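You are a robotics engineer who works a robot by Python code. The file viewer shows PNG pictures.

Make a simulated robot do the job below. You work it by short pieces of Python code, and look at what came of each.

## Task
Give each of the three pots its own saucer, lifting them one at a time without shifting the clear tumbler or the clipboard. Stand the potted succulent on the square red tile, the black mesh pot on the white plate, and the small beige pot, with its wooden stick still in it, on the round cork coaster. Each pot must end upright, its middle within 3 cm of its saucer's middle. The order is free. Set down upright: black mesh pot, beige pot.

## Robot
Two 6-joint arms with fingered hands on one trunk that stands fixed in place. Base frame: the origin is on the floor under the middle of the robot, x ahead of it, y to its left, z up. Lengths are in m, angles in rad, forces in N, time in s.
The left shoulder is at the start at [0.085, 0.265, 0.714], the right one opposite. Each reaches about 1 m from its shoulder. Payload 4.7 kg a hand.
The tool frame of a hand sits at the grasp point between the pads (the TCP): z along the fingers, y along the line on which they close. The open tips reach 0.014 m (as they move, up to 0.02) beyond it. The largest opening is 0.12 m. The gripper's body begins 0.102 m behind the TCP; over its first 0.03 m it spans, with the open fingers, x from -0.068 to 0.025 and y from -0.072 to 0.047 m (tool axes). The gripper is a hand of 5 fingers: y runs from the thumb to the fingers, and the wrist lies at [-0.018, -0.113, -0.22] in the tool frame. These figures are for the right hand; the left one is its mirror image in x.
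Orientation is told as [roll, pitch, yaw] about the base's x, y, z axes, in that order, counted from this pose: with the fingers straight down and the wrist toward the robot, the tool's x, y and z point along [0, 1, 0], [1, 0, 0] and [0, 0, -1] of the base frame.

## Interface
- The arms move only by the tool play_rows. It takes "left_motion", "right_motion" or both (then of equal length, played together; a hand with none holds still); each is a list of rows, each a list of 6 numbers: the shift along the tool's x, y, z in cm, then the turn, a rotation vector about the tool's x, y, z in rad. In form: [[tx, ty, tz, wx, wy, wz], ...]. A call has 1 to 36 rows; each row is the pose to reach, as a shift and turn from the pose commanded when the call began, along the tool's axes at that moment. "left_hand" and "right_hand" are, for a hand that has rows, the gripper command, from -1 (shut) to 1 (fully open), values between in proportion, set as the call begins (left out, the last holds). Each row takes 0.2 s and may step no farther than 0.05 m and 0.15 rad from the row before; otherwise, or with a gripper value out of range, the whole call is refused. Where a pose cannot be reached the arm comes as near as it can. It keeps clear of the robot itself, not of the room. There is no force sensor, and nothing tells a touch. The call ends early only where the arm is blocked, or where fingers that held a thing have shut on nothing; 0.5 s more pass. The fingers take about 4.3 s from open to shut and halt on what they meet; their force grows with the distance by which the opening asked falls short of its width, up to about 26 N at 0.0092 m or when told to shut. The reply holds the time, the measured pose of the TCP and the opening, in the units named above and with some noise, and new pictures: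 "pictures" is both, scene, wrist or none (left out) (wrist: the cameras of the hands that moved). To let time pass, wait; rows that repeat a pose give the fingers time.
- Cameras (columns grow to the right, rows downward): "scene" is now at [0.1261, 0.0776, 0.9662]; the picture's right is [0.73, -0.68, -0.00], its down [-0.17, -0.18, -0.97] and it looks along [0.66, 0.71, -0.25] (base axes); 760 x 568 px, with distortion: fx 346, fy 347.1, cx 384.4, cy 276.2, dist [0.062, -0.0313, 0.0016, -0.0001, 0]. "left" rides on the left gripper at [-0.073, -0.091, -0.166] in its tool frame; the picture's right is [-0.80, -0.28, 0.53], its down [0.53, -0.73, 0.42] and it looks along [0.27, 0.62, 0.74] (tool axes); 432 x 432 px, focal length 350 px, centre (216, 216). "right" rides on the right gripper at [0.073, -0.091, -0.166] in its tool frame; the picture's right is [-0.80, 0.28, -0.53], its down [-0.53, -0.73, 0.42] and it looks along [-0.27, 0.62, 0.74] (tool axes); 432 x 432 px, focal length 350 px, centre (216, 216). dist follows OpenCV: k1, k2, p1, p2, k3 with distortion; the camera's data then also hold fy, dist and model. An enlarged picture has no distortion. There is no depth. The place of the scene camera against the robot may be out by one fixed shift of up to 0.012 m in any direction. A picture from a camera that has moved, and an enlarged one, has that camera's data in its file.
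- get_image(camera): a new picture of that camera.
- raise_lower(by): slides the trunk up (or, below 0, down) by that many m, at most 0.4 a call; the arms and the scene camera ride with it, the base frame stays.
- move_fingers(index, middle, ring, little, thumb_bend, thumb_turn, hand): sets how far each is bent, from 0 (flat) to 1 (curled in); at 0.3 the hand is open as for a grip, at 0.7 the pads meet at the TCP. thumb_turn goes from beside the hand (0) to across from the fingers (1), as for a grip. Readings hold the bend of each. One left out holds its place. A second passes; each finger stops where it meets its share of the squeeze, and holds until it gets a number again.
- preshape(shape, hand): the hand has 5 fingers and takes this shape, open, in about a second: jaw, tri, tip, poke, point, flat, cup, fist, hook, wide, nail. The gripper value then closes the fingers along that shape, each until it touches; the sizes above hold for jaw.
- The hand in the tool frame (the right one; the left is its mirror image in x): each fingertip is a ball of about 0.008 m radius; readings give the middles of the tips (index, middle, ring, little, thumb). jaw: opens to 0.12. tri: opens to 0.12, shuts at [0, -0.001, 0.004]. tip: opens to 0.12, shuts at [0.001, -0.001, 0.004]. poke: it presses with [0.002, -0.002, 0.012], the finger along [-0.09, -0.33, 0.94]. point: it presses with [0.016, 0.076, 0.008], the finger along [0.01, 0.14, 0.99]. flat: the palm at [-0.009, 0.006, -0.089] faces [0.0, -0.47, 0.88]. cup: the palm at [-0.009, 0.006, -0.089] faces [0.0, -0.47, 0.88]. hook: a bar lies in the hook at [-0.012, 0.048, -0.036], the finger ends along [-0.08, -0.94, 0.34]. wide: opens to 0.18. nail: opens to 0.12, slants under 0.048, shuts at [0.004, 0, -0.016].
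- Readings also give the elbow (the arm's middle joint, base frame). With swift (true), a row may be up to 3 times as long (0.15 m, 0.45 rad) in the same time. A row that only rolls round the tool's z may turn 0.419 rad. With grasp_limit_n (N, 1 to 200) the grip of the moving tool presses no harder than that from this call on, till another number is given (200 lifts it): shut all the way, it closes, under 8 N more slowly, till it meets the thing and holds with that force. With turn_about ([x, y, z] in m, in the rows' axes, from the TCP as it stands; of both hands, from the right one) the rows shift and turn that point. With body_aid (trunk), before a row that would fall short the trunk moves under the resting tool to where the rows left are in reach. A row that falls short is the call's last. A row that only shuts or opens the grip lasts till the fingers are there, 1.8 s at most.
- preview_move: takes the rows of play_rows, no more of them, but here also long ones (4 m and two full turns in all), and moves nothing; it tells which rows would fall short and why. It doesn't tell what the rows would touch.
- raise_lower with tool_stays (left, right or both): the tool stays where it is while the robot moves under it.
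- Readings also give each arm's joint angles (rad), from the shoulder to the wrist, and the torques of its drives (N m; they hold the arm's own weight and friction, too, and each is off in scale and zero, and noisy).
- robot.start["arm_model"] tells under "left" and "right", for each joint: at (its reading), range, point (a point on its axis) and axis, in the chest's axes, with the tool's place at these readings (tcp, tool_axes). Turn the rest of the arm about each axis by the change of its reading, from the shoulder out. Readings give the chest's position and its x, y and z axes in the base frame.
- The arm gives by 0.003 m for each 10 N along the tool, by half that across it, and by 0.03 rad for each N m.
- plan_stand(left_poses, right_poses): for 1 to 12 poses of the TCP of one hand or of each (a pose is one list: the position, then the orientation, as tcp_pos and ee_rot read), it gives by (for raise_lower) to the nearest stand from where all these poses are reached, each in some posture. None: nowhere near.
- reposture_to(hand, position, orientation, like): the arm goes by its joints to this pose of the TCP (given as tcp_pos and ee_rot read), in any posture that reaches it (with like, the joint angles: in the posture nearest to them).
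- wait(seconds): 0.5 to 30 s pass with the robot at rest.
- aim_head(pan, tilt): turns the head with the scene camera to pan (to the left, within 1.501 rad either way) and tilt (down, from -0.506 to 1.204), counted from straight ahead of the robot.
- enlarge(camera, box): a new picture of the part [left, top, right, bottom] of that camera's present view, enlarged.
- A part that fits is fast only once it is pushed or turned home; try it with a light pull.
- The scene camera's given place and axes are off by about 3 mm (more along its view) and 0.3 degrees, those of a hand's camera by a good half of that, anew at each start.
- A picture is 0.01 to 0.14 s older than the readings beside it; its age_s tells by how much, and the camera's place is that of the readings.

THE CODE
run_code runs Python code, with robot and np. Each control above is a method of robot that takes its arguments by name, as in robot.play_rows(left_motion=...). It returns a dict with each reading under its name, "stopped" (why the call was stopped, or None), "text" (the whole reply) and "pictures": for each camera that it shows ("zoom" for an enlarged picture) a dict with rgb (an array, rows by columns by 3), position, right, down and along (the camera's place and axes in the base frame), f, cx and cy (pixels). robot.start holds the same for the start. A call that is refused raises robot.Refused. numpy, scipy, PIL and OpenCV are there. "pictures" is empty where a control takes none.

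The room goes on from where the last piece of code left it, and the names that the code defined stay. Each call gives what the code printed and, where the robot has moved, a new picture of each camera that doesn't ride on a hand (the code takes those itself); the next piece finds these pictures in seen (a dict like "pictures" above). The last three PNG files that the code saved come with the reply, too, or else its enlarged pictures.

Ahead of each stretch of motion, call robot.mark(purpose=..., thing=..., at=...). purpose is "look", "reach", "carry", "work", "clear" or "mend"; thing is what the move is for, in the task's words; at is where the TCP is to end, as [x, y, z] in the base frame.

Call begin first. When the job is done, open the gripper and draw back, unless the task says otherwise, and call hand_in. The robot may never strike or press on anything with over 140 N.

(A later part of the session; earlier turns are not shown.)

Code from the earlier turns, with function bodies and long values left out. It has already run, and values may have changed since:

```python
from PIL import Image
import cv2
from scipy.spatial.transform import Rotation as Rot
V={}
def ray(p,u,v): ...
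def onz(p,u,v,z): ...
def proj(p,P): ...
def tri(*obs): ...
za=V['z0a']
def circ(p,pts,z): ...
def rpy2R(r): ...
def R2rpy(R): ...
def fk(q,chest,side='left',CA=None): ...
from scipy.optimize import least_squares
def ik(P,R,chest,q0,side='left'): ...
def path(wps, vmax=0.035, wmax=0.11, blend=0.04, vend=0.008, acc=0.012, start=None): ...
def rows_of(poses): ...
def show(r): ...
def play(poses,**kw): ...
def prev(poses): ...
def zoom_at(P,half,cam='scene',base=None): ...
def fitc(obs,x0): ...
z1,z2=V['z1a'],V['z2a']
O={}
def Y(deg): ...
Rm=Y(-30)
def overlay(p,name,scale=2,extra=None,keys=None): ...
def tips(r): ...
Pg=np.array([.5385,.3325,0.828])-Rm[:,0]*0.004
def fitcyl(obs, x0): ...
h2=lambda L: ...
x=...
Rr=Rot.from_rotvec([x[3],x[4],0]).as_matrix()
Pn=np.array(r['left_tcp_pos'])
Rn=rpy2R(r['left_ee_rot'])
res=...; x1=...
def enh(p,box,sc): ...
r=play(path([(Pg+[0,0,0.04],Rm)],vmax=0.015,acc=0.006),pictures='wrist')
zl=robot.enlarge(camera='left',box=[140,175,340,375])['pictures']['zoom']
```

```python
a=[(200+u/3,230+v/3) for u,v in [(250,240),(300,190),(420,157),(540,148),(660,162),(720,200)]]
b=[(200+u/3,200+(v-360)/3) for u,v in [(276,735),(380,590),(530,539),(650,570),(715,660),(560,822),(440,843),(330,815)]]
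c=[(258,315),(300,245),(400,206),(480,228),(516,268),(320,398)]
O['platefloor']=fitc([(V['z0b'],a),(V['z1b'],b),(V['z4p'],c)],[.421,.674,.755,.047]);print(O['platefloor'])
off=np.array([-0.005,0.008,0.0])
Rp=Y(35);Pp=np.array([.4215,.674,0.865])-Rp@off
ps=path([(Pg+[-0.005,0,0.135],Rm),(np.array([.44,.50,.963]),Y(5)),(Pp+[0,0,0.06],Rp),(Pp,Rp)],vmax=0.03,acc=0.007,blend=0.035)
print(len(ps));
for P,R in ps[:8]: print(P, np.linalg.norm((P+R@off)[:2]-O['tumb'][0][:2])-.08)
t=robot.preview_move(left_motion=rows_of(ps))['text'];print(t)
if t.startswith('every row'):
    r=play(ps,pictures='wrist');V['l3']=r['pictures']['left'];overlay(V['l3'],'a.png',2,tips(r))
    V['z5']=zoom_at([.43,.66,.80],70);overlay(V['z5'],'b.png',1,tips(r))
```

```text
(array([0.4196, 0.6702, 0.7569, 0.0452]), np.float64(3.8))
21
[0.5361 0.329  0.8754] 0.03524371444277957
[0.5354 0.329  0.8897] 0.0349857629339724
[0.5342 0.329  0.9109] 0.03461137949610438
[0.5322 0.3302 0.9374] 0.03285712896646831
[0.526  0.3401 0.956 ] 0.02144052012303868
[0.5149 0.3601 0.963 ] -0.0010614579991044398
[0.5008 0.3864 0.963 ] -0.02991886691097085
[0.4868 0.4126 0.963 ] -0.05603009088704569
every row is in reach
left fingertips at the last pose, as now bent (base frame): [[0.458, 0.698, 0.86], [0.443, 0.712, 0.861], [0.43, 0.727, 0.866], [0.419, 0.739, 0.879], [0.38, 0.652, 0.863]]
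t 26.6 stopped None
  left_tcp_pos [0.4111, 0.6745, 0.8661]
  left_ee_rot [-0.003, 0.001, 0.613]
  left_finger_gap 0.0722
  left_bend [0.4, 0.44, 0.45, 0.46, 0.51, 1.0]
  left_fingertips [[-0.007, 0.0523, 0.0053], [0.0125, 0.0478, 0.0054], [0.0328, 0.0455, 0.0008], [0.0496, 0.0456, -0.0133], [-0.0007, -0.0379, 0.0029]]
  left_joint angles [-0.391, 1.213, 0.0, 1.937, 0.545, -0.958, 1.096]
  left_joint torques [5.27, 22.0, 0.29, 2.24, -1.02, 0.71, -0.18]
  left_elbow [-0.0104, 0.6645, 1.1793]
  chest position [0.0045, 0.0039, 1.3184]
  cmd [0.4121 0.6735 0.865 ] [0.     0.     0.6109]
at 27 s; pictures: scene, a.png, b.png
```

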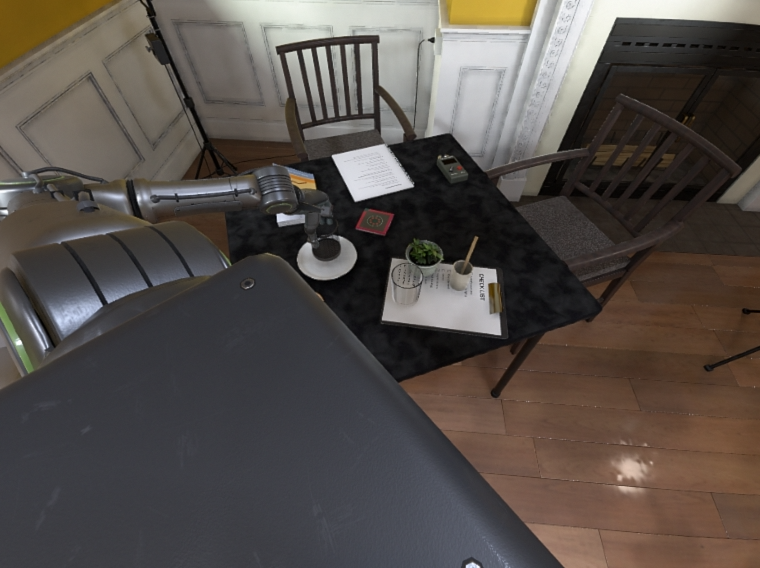

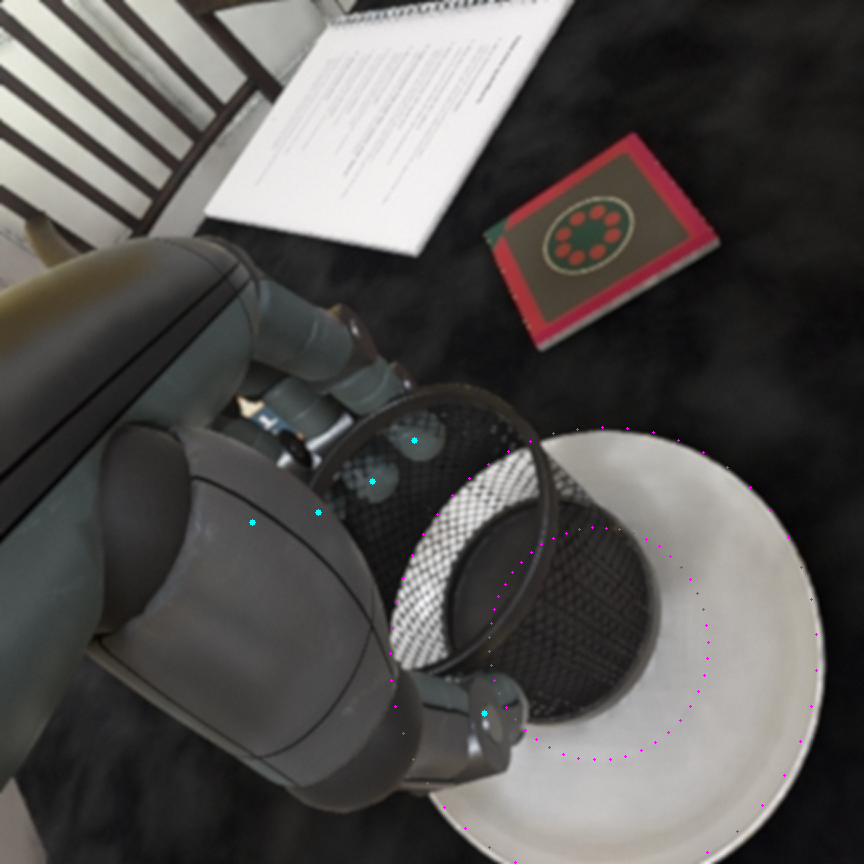

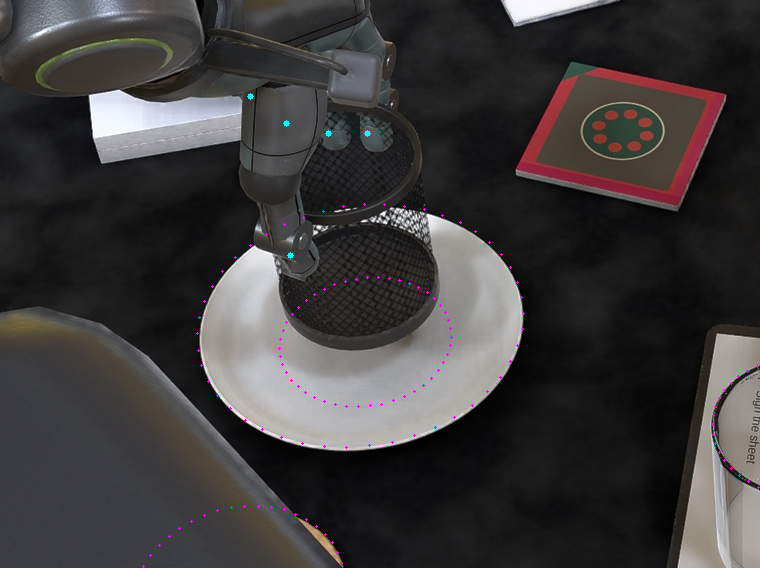

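```python
print('tile c',tri((V['z0d'],377,270),(V['z1b'],584,158),(V['z5'],623,131),(V['l3'],588/2,235/2)))
V['z5a']=zoom_at([.585,.405,.81],65)
Pd=np.array([Pp[0],Pp[1]-0.001,0.8285])
r=play(path([(Pd,Rp)],vmax=0.010,acc=0.003,vend=0.004),pictures='wrist')
zl=robot.enlarge(camera='left',box=[140,175,340,375])['pictures']['zoom'];V['zl4']=zl
overlay(zl,'a.png',2,tips(r),keys=['none'])
V['z6']=zoom_at([.42,.67,.79],45);overlay(V['z6'],'b.png',1,keys=['plate'])
overlay(V['z5a'],'c.png',1)
```

```text
tile c (array([0.6264, 0.7042, 0.7572]), [array([-0.4, -0.7]), array([0.2, 1.9]), array([-0.8, -1.5]), array([ 0.2, -0.5])])
t 28.1 stopped None
  left_tcp_pos [0.4117, 0.673, 0.8314]
  left_ee_rot [-0.003, 0.001, 0.613]
  left_finger_gap 0.0722
  left_bend [0.4, 0.44, 0.45, 0.46, 0.51, 1.0]
  left_fingertips [[-0.007, 0.0523, 0.0053], [0.0125, 0.0478, 0.0054], [0.0328, 0.0455, 0.0008], [0.0496, 0.0456, -0.0133], [-0.0007, -0.0379, 0.0029]]
  left_joint angles [-0.36, 1.103, 0.0, 1.88, 0.497, -0.955, 1.012]
  left_joint torques [4.49, 20.77, 0.3, 2.85, -0.74, 0.75, -0.25]
  left_elbow [-0.0127, 0.6452, 1.135]
  chest position [0.0044, 0.0036, 1.3185]
  cmd [0.4121 0.6725 0.8285] [0.     0.     0.6109]
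at 28 s; pictures: scene, a.png, b.png, c.png
```

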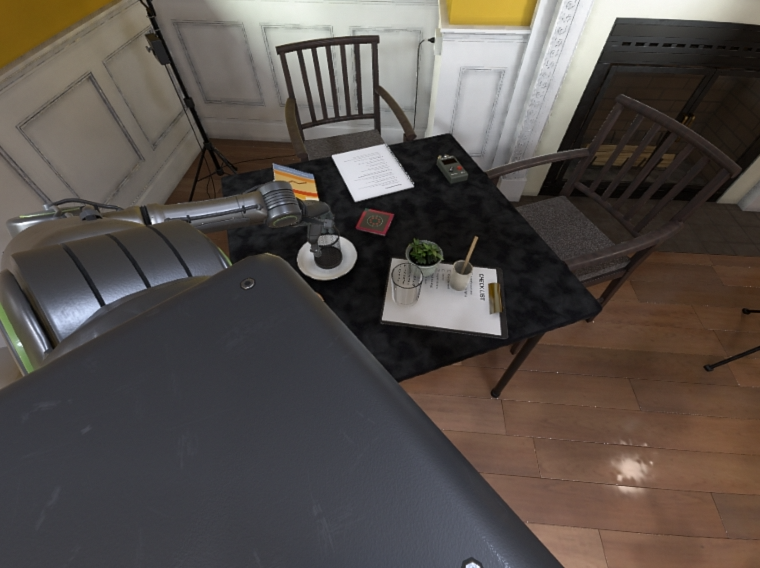

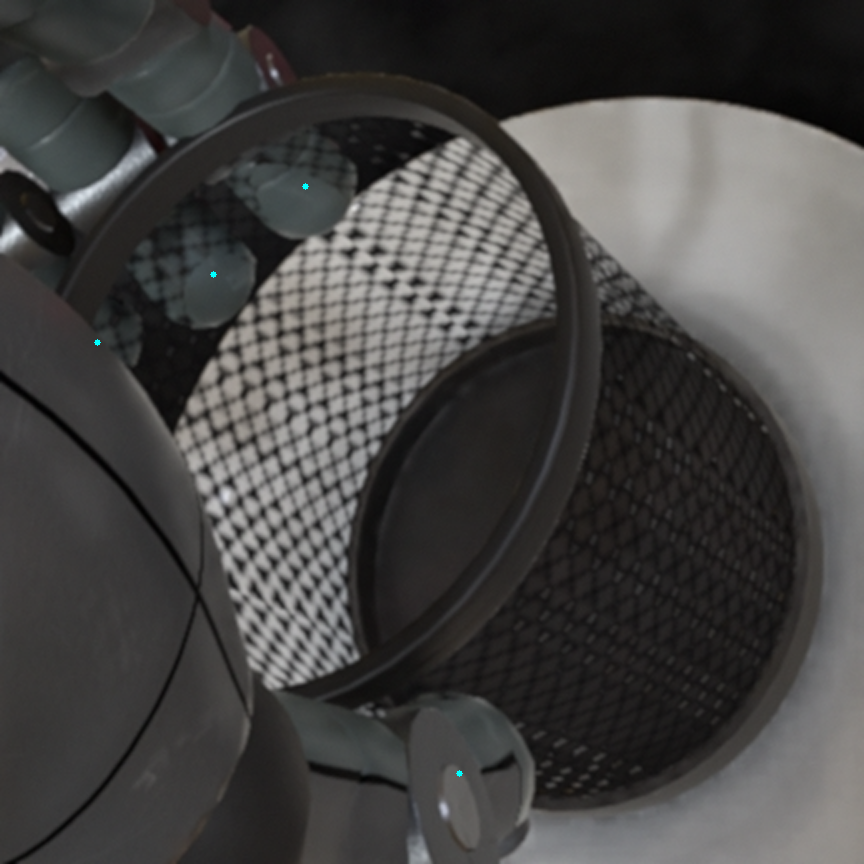

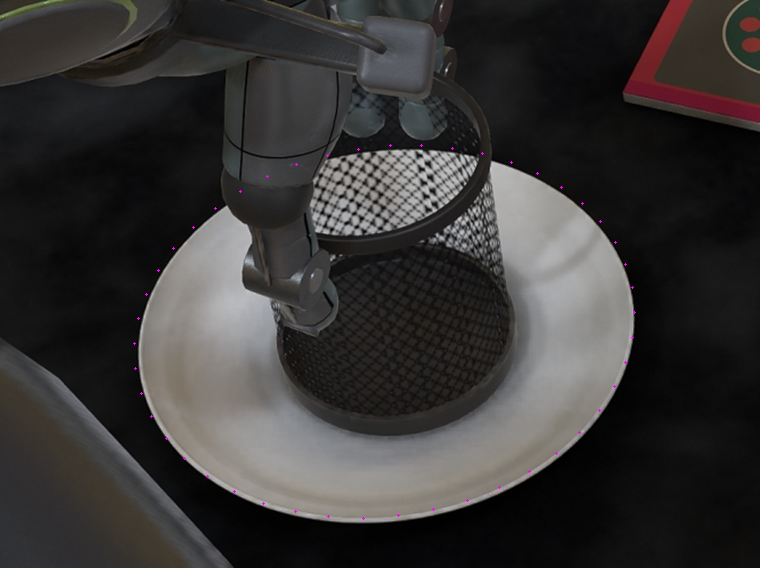

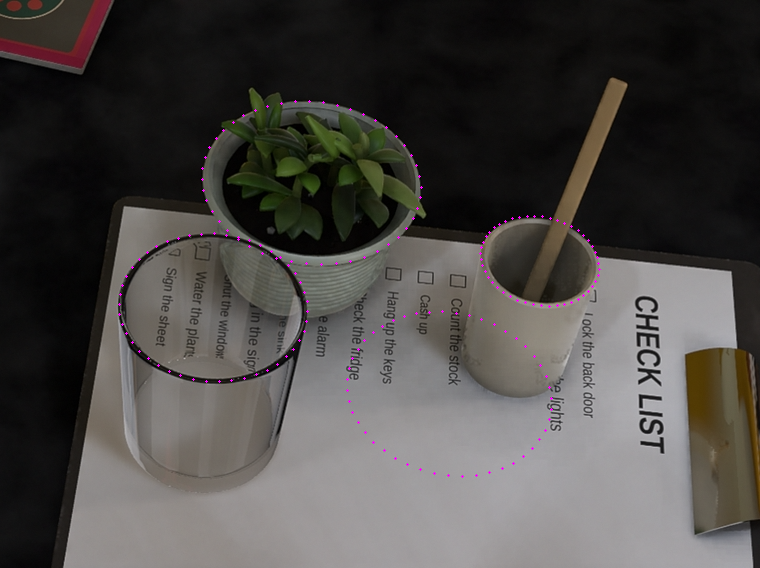

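```python
for nm,o in [('thumb IP',((V['zl2'],226,400),(V['z4b'],221,242))),('index DIP',((V['zl2'],134,34),(V['z4b'],585,211)))]:
    X,e=tri(*o);print(nm,Rn.T@(X-Pn),e)
def onplane(p,u,v,P0,n):
    o,d=ray(p,u,v);return o+d*((P0-o)@n)/(d@n)
for nm,u,v,xx in [('index PIP',603,157,-.018),('thumb MCP',232,150,0),('thenar edge',372,75,0.0),('thenar edge2',300,145,-0.01),('thumb prox inner',262,190,0),('thumb prox outer',185,190,0)]:
    print(nm,Rn.T@(onplane(V['z4b'],u,v,Pn+Rn[:,0]*(xx-.002),Rn[:,0])-Pn))
# succulent profile from the low view
c=np.r_[O['succ'][0][:2],0.8];n=c-za['position'];n[2]=0;n/=np.linalg.norm(n)
for u,v in [(194,206),(210,230),(211,260),(214,300),(222,330),(240,352)]:
    X=onplane(za,u,v,c,n);print('succ r,z',np.linalg.norm((X-c)[:2]).round(4),X[2].round(4))
n=c-z1['position'];n[2]=0;n/=np.linalg.norm(n)
for u,v in [(408,195),(388,238),(383,270),(376,298)]:
    X=onplane(z1,u,v,c,n);print('succ1 r,z',np.linalg.norm((X-c)[:2]).round(4),X[2].round(4))
robot.mark(purpose='clear',thing='black mesh pot',at=[float(Pd[0]),float(Pd[1]),0.92])
r=play([(Pd,Rp)],left_hand=1.0)
q=np.array(r['left_joint angles']);ch=np.array(r['chest position'])
for yaw in (60,65,70):
  for z in (.92,.89,.86,.80):
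    q,e=ik(np.array([.60,.46,z]),Y(yaw),ch,q);print(yaw,z,q.round(2),round(e,4))
```

```text
thumb IP [-0.0075 -0.0454 -0.0145] [array([1.2, 2. ]), array([ 1.6, -0.7])]
index DIP [-0.0185  0.0556 -0.0172] [array([3.8, 0.4]), array([ 0.9, -3.8])]
index PIP [-0.02    0.0549 -0.0428]
thumb MCP [-0.002  -0.0446 -0.0493]
thenar edge [-0.002  -0.0086 -0.0726]
thenar edge2 [-0.012  -0.03   -0.0607]
thumb prox inner [-0.002  -0.0339 -0.028 ]
thumb prox outer [-0.002  -0.0563 -0.0342]
succ r,z 0.048 0.8198
succ r,z 0.0408 0.809
succ r,z 0.0402 0.7952
succ r,z 0.0385 0.7766
succ r,z 0.0347 0.7626
succ r,z 0.0264 0.7525
succ1 r,z 0.0493 0.8216
succ1 r,z 0.0416 0.7987
succ1 r,z 0.04 0.7818
succ1 r,z 0.0375 0.7668
t 30.0 stopped None
  left_tcp_pos [0.4116, 0.6728, 0.8287]
  left_ee_rot [-0.003, 0.0, 0.613]
  left_finger_gap 0.1154
  left_bend [0.3, 0.3, 0.3, 0.3, 0.33, 0.97]
  left_fingertips [[-0.0078, 0.0679, 0.0042], [0.0131, 0.068, 0.0054], [0.0328, 0.0693, 0.0013], [0.0505, 0.0667, -0.0213], [0.0004, -0.0693, 0.0019]]
  left_joint angles [-0.358, 1.1, 0.0, 1.876, 0.496, -0.955, 1.009]
  left_joint torques [4.17, 22.32, 0.34, 3.3, -0.78, 0.81, -0.23]
  left_elbow [-0.0116, 0.6429, 1.1327]
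  chest position [0.0044, 0.0036, 1.3184]
  cmd [0.4121 0.6725 0.8285] [0.     0.     0.6109]
60 0.92 [ 0.36  0.43  0.    1.91 -0.15 -1.95  0.99] 0.0
60 0.89 [ 0.32  0.4   0.    1.87 -0.18 -1.87  1.  ] 0.0
60 0.86 [ 0.29  0.37  0.    1.82 -0.2  -1.79  1.01] 0.0
60 0.8 [ 0.25  0.32  0.    1.7  -0.25 -1.63  1.04] 0.0
65 0.92 [ 0.37  0.41  0.    1.89 -0.2  -1.99  1.04] 0.0
65 0.89 [ 0.34  0.38  0.    1.85 -0.22 -1.91  1.05] 0.0
65 0.86 [ 0.31  0.35  0.    1.8  -0.25 -1.83  1.07] 0.0
65 0.8 [ 0.27  0.31  0.    1.68 -0.28 -1.67  1.11] 0.0
70 0.92 [ 0.39  0.39  0.    1.86 -0.25 -2.01  1.1 ] 0.0044
70 0.89 [ 0.36  0.36  0.    1.82 -0.27 -1.95  1.11] 0.0
70 0.86 [ 0.33  0.34  0.    1.77 -0.28 -1.87  1.13] 0.0
70 0.8 [ 0.29  0.29  0.    1.66 -0.32 -1.72  1.17] 0.0
at 30 s; pictures: scene
```

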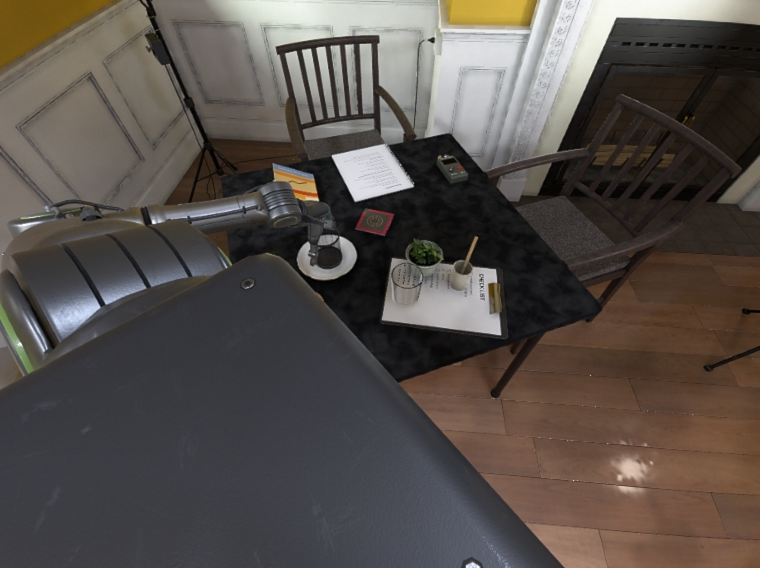

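```python
Rs=Y(66);Ps=np.array([.5965,.4632,0.897])-Rs@np.array([.004,.002,0])
ps=path([(Pd+[0,0,0.095],Rp),(Ps+[-0.02,0.03,0.022],Y(63)),(Ps,Rs)],vmax=0.035,acc=0.009,blend=0.025)
t=robot.preview_move(left_motion=rows_of(ps))['text'];print(len(ps),t)
if t.startswith('every row'):
    robot.mark(purpose='reach',thing='potted succulent',at=[float(Ps[0]),float(Ps[1]),0.81])
    r=play(ps,pictures='wrist');V['l4']=r['pictures']['left'];overlay(V['l4'],'a.png',2,tips(r))
    V['z7']=zoom_at([.58,.44,.85],80);overlay(V['z7'],'b.png',1,tips(r))
    V['z7p']=zoom_at([.42,.67,.79],45);overlay(V['z7p'],'c.png',1,keys=['plate'])
```

```text
15 every row is in reach
left fingertips at the last pose, as now bent (base frame): [[0.633, 0.519, 0.894], [0.613, 0.528, 0.893], [0.596, 0.536, 0.897], [0.579, 0.542, 0.92], [0.57, 0.397, 0.896]]
t 33.6 stopped None
  left_tcp_pos [0.5985, 0.4594, 0.8984]
  left_ee_rot [0.001, -0.001, 1.155]
  left_finger_gap 0.1154
  left_bend [0.3, 0.3, 0.3, 0.3, 0.33, 0.97]
  left_fingertips [[-0.0078, 0.0679, 0.0042], [0.0128, 0.0687, 0.0051], [0.0328, 0.0693, 0.0013], [0.0505, 0.0667, -0.0213], [0.0004, -0.0693, 0.0019]]
  left_joint angles [0.347, 0.387, 0.0, 1.878, -0.227, -1.953, 1.061]
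  left_joint torques [18.7, 10.2, 0.38, 6.09, -1.08, 0.85, -0.21]
  left_elbow [0.2512, 0.4164, 0.9607]
  chest position [0.0054, 0.0036, 1.3186]
  cmd [0.5993 0.4597 0.897 ] [0.     0.     1.1519]
at 34 s; pictures: scene, a.png, b.png, c.png
```

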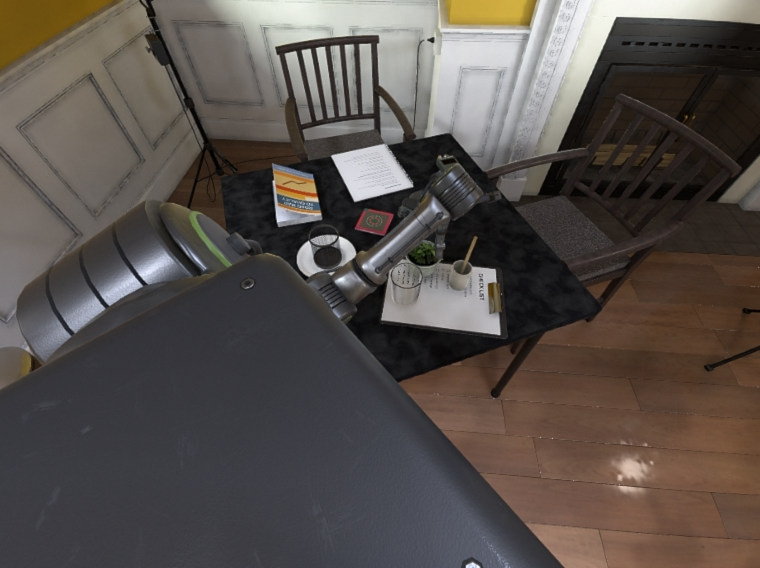

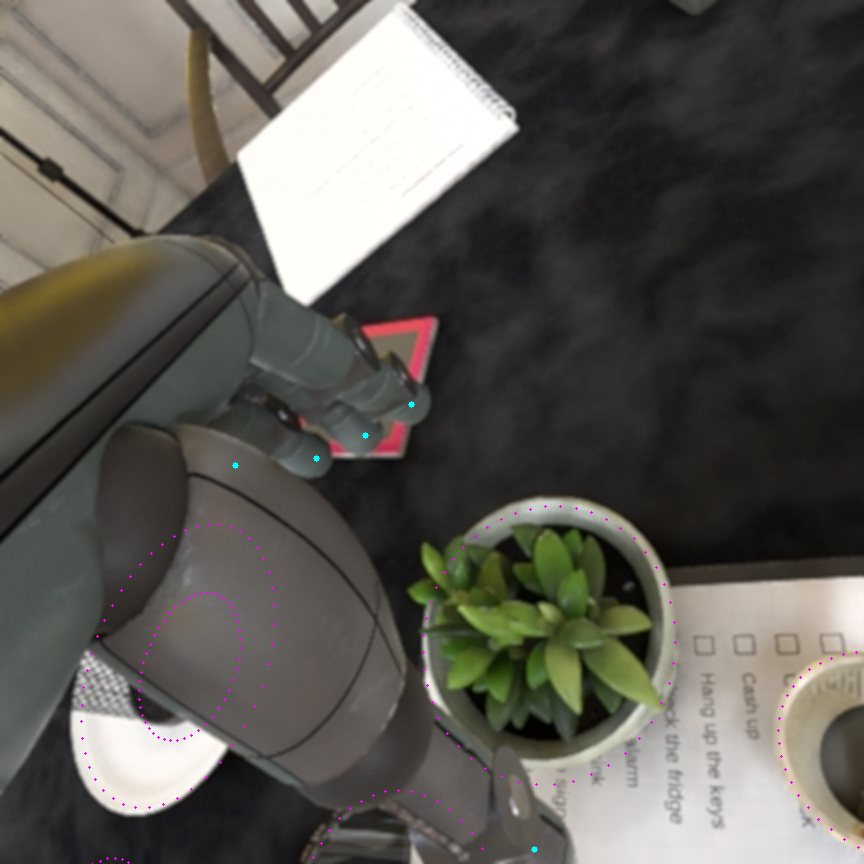

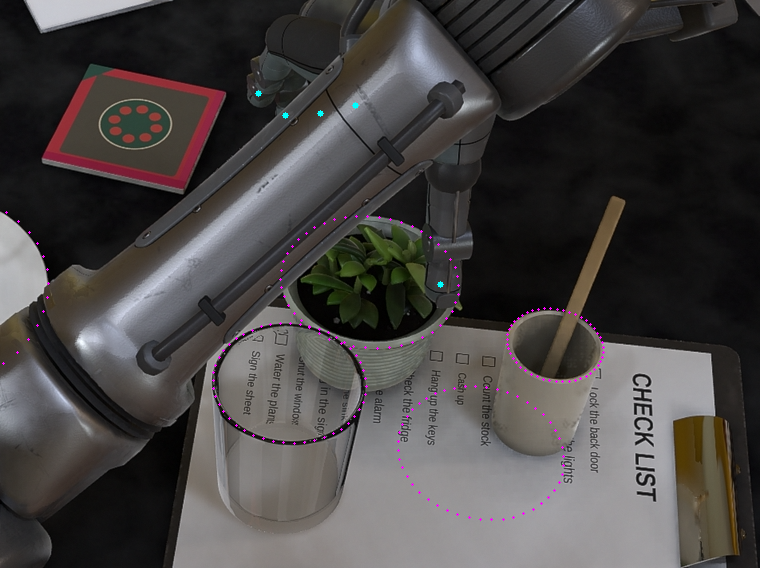

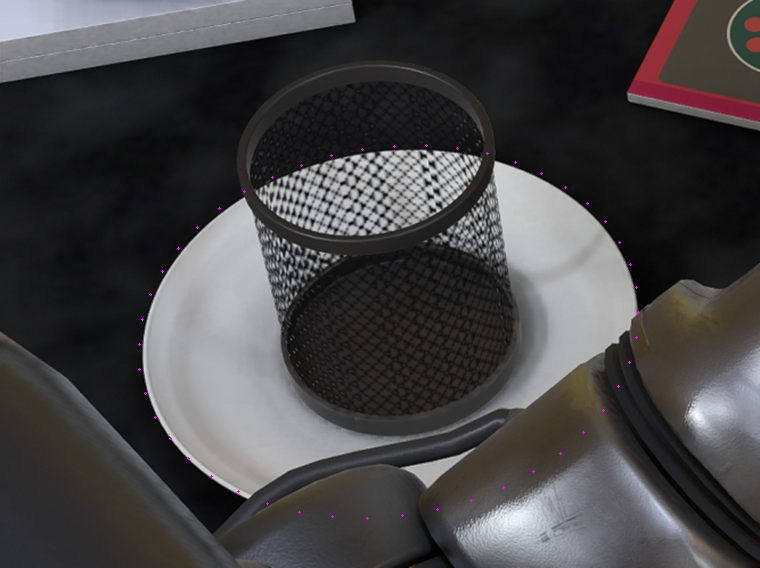

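```python
print(circ(V['l4'],h2([(423,650),(470,527),(555,496),(640,533),(678,630),(640,728),(550,764)]),0.8255))
Pgs=np.array([.5965,.4640,0.809])-Rs@np.array([.005,.002,0])
r=play(path([(Pgs,Rs)],vmax=0.018,acc=0.007))
V['l5a']=robot.get_image(camera='left')['pictures']['left']
r=play([(Pgs,Rs)],left_hand=0.27,grasp_limit_n=18,pictures='wrist')
V['l5']=r['pictures']['left'];overlay(V['l5a'],'c.png',2);overlay(V['l5'],'a.png',2,tips(r))
V['z8']=zoom_at([.58,.44,.82],65);overlay(V['z8'],'b.png',1,tips(r))
```

```text
(array([0.6001, 0.4659]), np.float64(0.04967945609835482), np.float64(0.0016397069866089242))
t 35.4 stopped None
  left_tcp_pos [0.5996, 0.4608, 0.8102]
  left_ee_rot [0.001, -0.001, 1.155]
  left_finger_gap 0.1158
  left_bend [0.3, 0.3, 0.3, 0.3, 0.33, 0.97]
  left_fingertips [[-0.0078, 0.0679, 0.0042], [0.0128, 0.0687, 0.0051], [0.0328, 0.0693, 0.0013], [0.0505, 0.0667, -0.0213], [0.0004, -0.0693, 0.0019]]
  left_joint angles [0.271, 0.316, 0.0, 1.714, -0.284, -1.717, 1.112]
  left_joint torques [16.94, 8.9, 0.31, 6.96, -1.1, 0.7, -0.19]
  left_elbow [0.2205, 0.3943, 0.9354]
  chest position [0.0052, 0.0037, 1.3186]
  cmd [0.6003 0.4601 0.809 ] [0.     0.     1.1519]
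t 37.1 stopped None
  left_tcp_pos [0.6006, 0.4606, 0.8102]
  left_ee_rot [0.001, -0.001, 1.155]
  left_finger_gap 0.086
  left_bend [0.35, 0.4, 0.41, 0.43, 0.46, 0.99]
  left_fingertips [[-0.0076, 0.0614, 0.0057], [0.0127, 0.0536, 0.0054], [0.0322, 0.0535, 0.0008], [0.0496, 0.0507, -0.015], [-0.0011, -0.0438, 0.0024]]
  left_joint angles [0.271, 0.316, 0.0, 1.714, -0.286, -1.716, 1.114]
  left_joint torques [17.43, 10.58, 0.38, 7.53, -1.37, 0.72, -0.18]
  left_elbow [0.2205, 0.3943, 0.9354]
  chest position [0.0053, 0.0037, 1.3186]
  cmd [0.6003 0.4601 0.809 ] [0.     0.     1.1519]
at 37 s; pictures: scene, c.png, a.png, b.png
```

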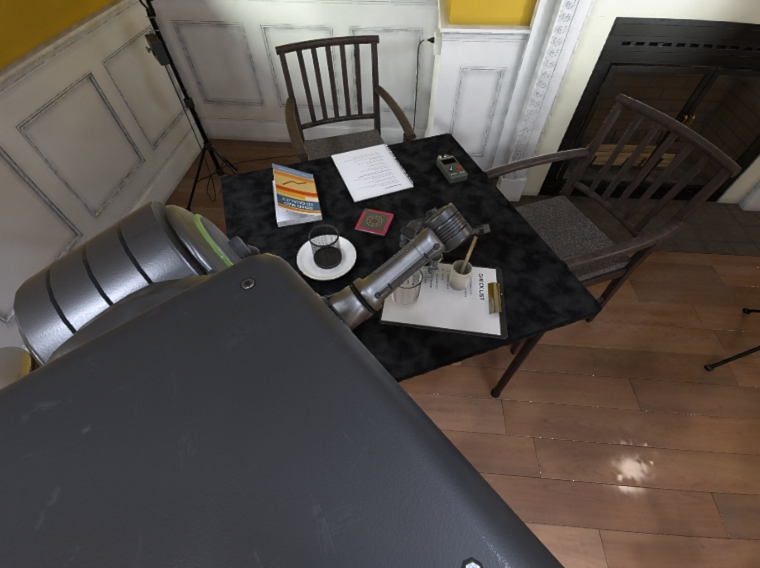

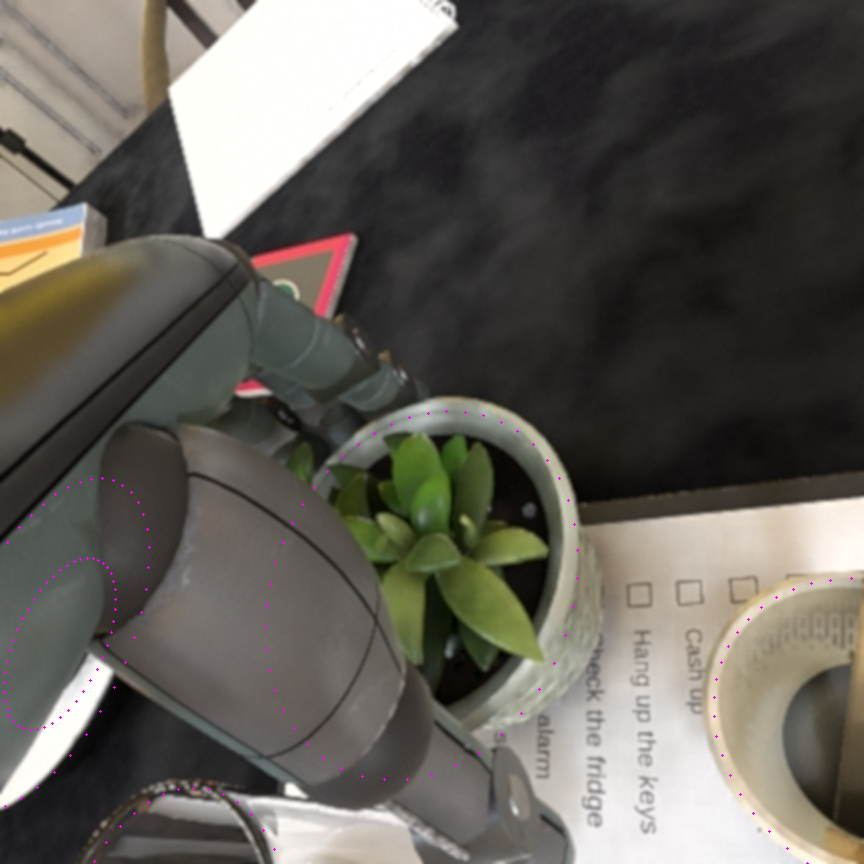

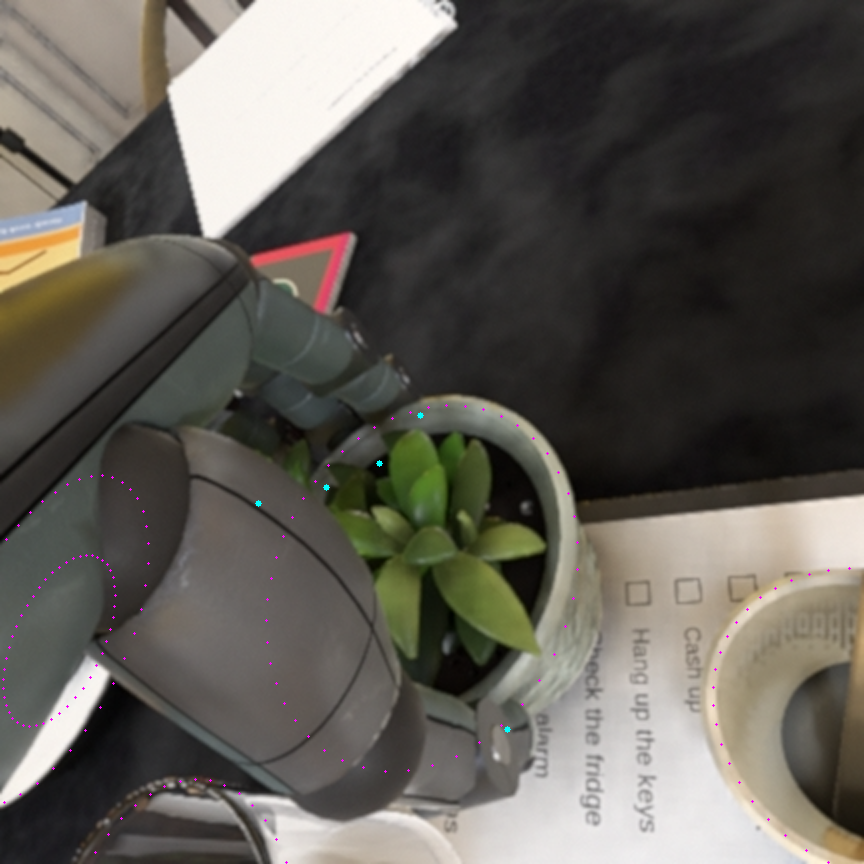

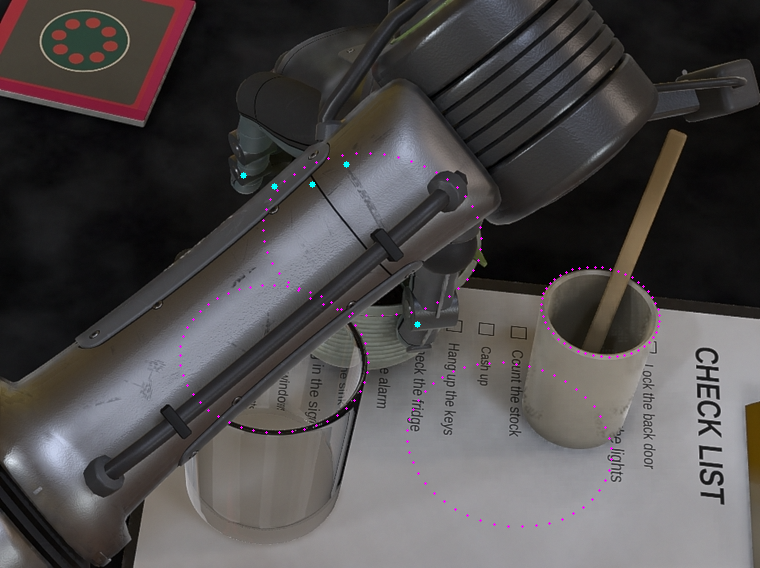

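```python
robot.mark(purpose='carry',thing='potted succulent to the square red tile',at=[0.626,0.70,0.812])
Pn=np.array(r['left_tcp_pos']);Rn=rpy2R(r['left_ee_rot'])
V['zl5']=robot.enlarge(camera='left',box=[130,175,330,375])['pictures']['zoom']
r=play(path([(Pgs+[0.004,0.003,0.028],Rs)],vmax=0.010,acc=0.004,vend=0.004),pictures='wrist')
V['l6']=r['pictures']['left'];overlay(V['l6'],'a.png',2,tips(r))
V['zl6']=robot.enlarge(camera='left',box=[130,175,330,375])['pictures']['zoom']
Image.fromarray(cv2.resize(np.hstack([V['zl5']['rgb'],V['zl6']['rgb']]),None,fx=2,fy=2)).save('c.png')
V['z9']=zoom_at([.58,.44,.82],65);overlay(V['z9'],'b.png',1,tips(r))
```

```text
t 38.5 stopped None
  left_tcp_pos [0.6032, 0.4633, 0.8376]
  left_ee_rot [0.001, -0.001, 1.155]
  left_finger_gap 0.086
  left_bend [0.35, 0.39, 0.41, 0.43, 0.46, 0.99]
  left_fingertips [[-0.0076, 0.0614, 0.0057], [0.0127, 0.0536, 0.0054], [0.0322, 0.0535, 0.0008], [0.0496, 0.0507, -0.015], [-0.0003, -0.0447, 0.003]]
  left_joint angles [0.297, 0.342, 0.0, 1.758, -0.26, -1.784, 1.098]
  left_joint torques [19.78, 11.08, 0.31, 8.31, -1.25, 0.81, -0.24]
  left_elbow [0.2334, 0.4016, 0.9456]
  chest position [0.0056, 0.004, 1.3186]
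  cmd [0.6043 0.4631 0.837 ] [0.     0.     1.1519]
at 39 s; pictures: scene, a.png, c.png, b.png
```

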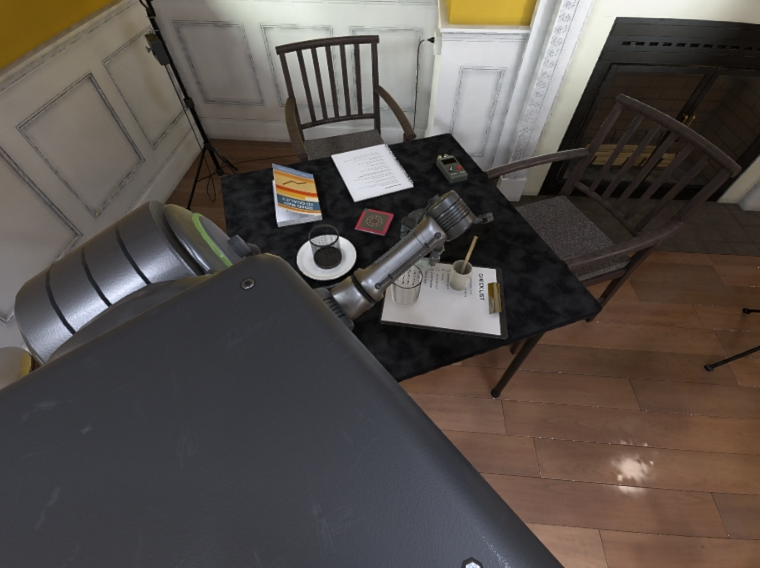

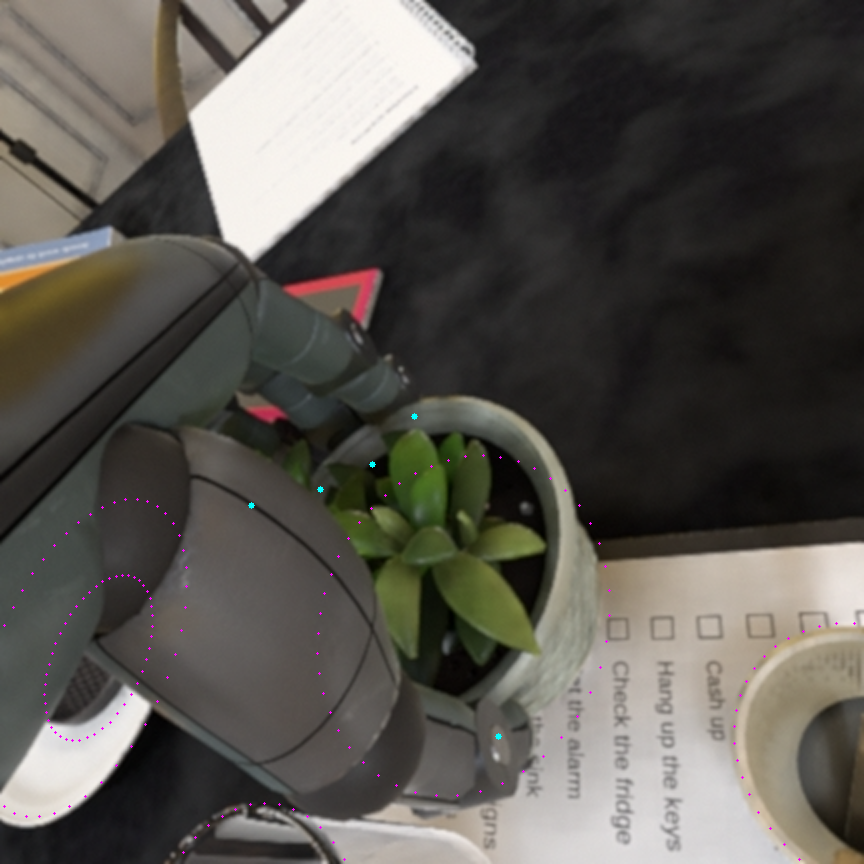

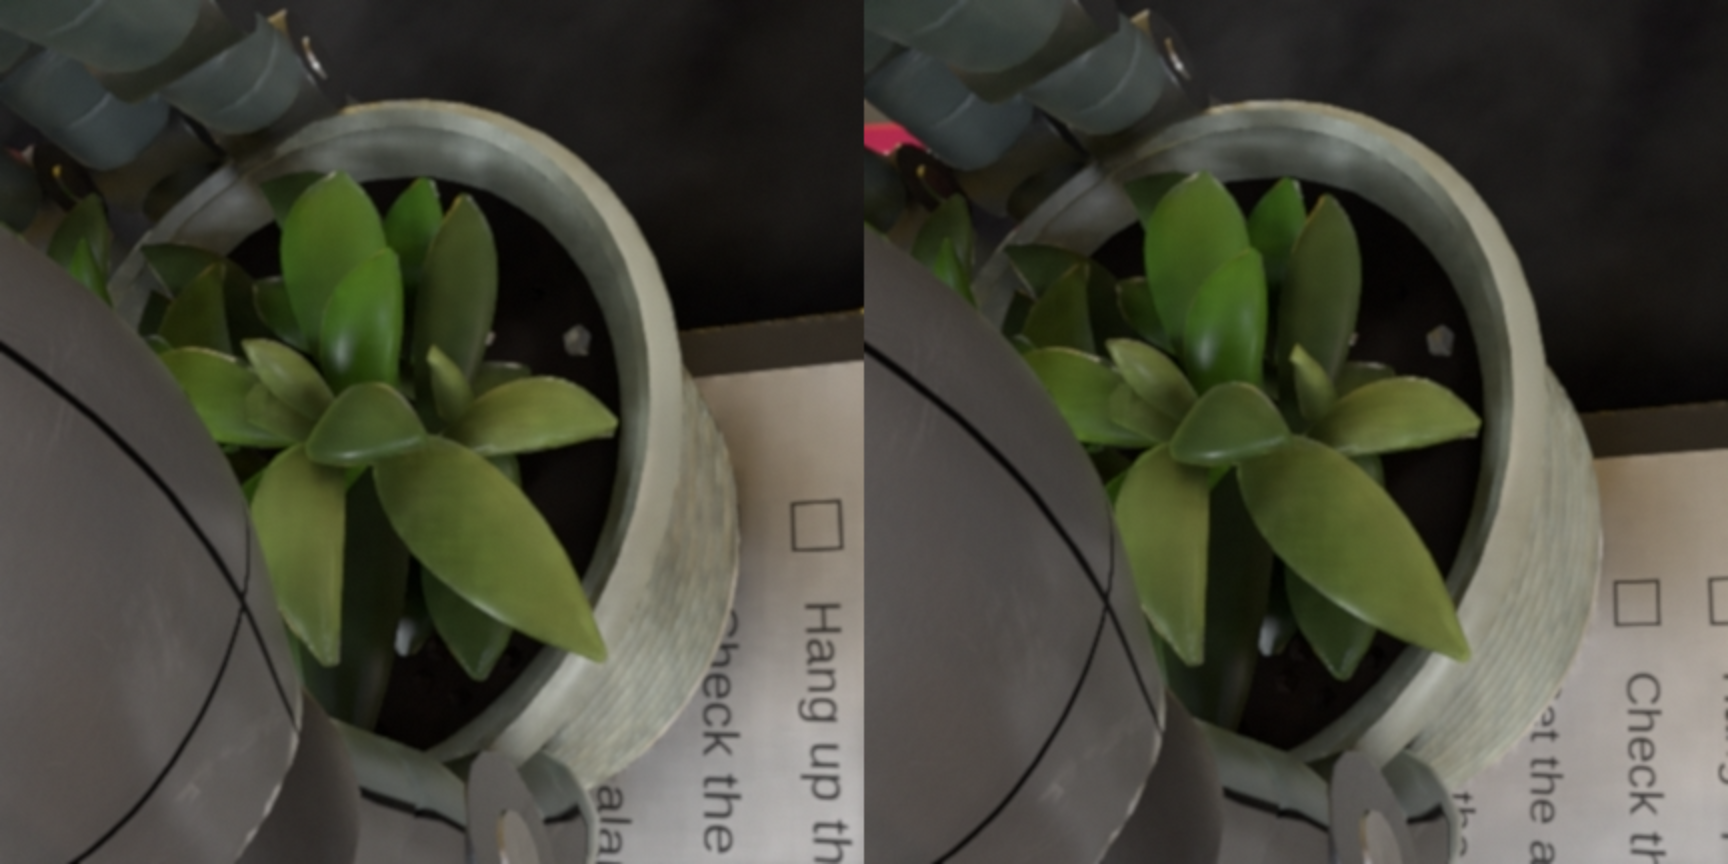

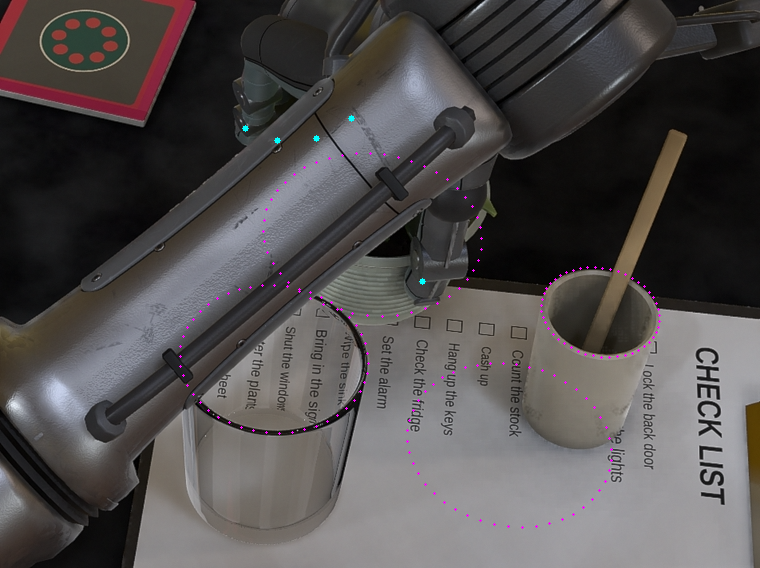

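```python
Rt=Y(64);Pt=np.array([.627,.7042,0.8105])-Rt@np.array([.002,.005,0])
ps=path([(np.array([.612,.49,.865]),Rs),(Pt+[0,-0.005,0.055],Rt),(Pt+[0,0,0.012],Rt)],vmax=0.028,acc=0.006,blend=0.03)
ps+=[(Pt+[0,0,d],Rt) for d in (0.007,0.003,0.0)]
t=robot.preview_move(left_motion=rows_of(ps))['text'];print(len(ps),t)
if t.startswith('every row'):
    r=play(ps,pictures='wrist');V['l7']=r['pictures']['left'];overlay(V['l7'],'a.png',2,tips(r))
    V['zl7']=robot.enlarge(camera='left',box=[130,175,330,375])['pictures']['zoom']
    Image.fromarray(cv2.resize(np.hstack([V['zl6']['rgb'],V['zl7']['rgb']]),None,fx=2,fy=2)).save('c.png')
    V['z10']=zoom_at([.627,.704,.79],45);overlay(V['z10'],'b.png',1,[[.6264,.7042,.757]])
```

```text
17 every row is in reach
left fingertips at the last pose, as now bent (base frame): [[0.659, 0.751, 0.807], [0.638, 0.753, 0.807], [0.62, 0.761, 0.811], [0.604, 0.765, 0.827], [0.607, 0.659, 0.809]]
t 42.4 stopped None
  left_tcp_pos [0.6259, 0.6976, 0.8135]
  left_ee_rot [0.003, 0.0, 1.117]
  left_finger_gap 0.0838
  left_bend [0.35, 0.39, 0.41, 0.43, 0.47, 0.99]
  left_fingertips [[-0.007, 0.061, 0.0045], [0.0136, 0.0553, 0.0043], [0.0322, 0.0535, 0.0008], [0.0491, 0.0514, -0.0149], [-0.0011, -0.0429, 0.0027]]
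  left_joint angles [0.332, 0.738, 0.0, 1.258, 0.155, -1.311, 1.056]
  left_joint torques [18.8, 21.11, 0.39, 5.82, -1.25, 0.83, -0.26]
  left_elbow [0.2344, 0.5444, 1.0329]
  chest position [0.0053, 0.0036, 1.3187]
  cmd [0.6266 0.6988 0.8105] [0.    0.    1.117]
at 42 s; pictures: scene, a.png, c.png, b.png
```

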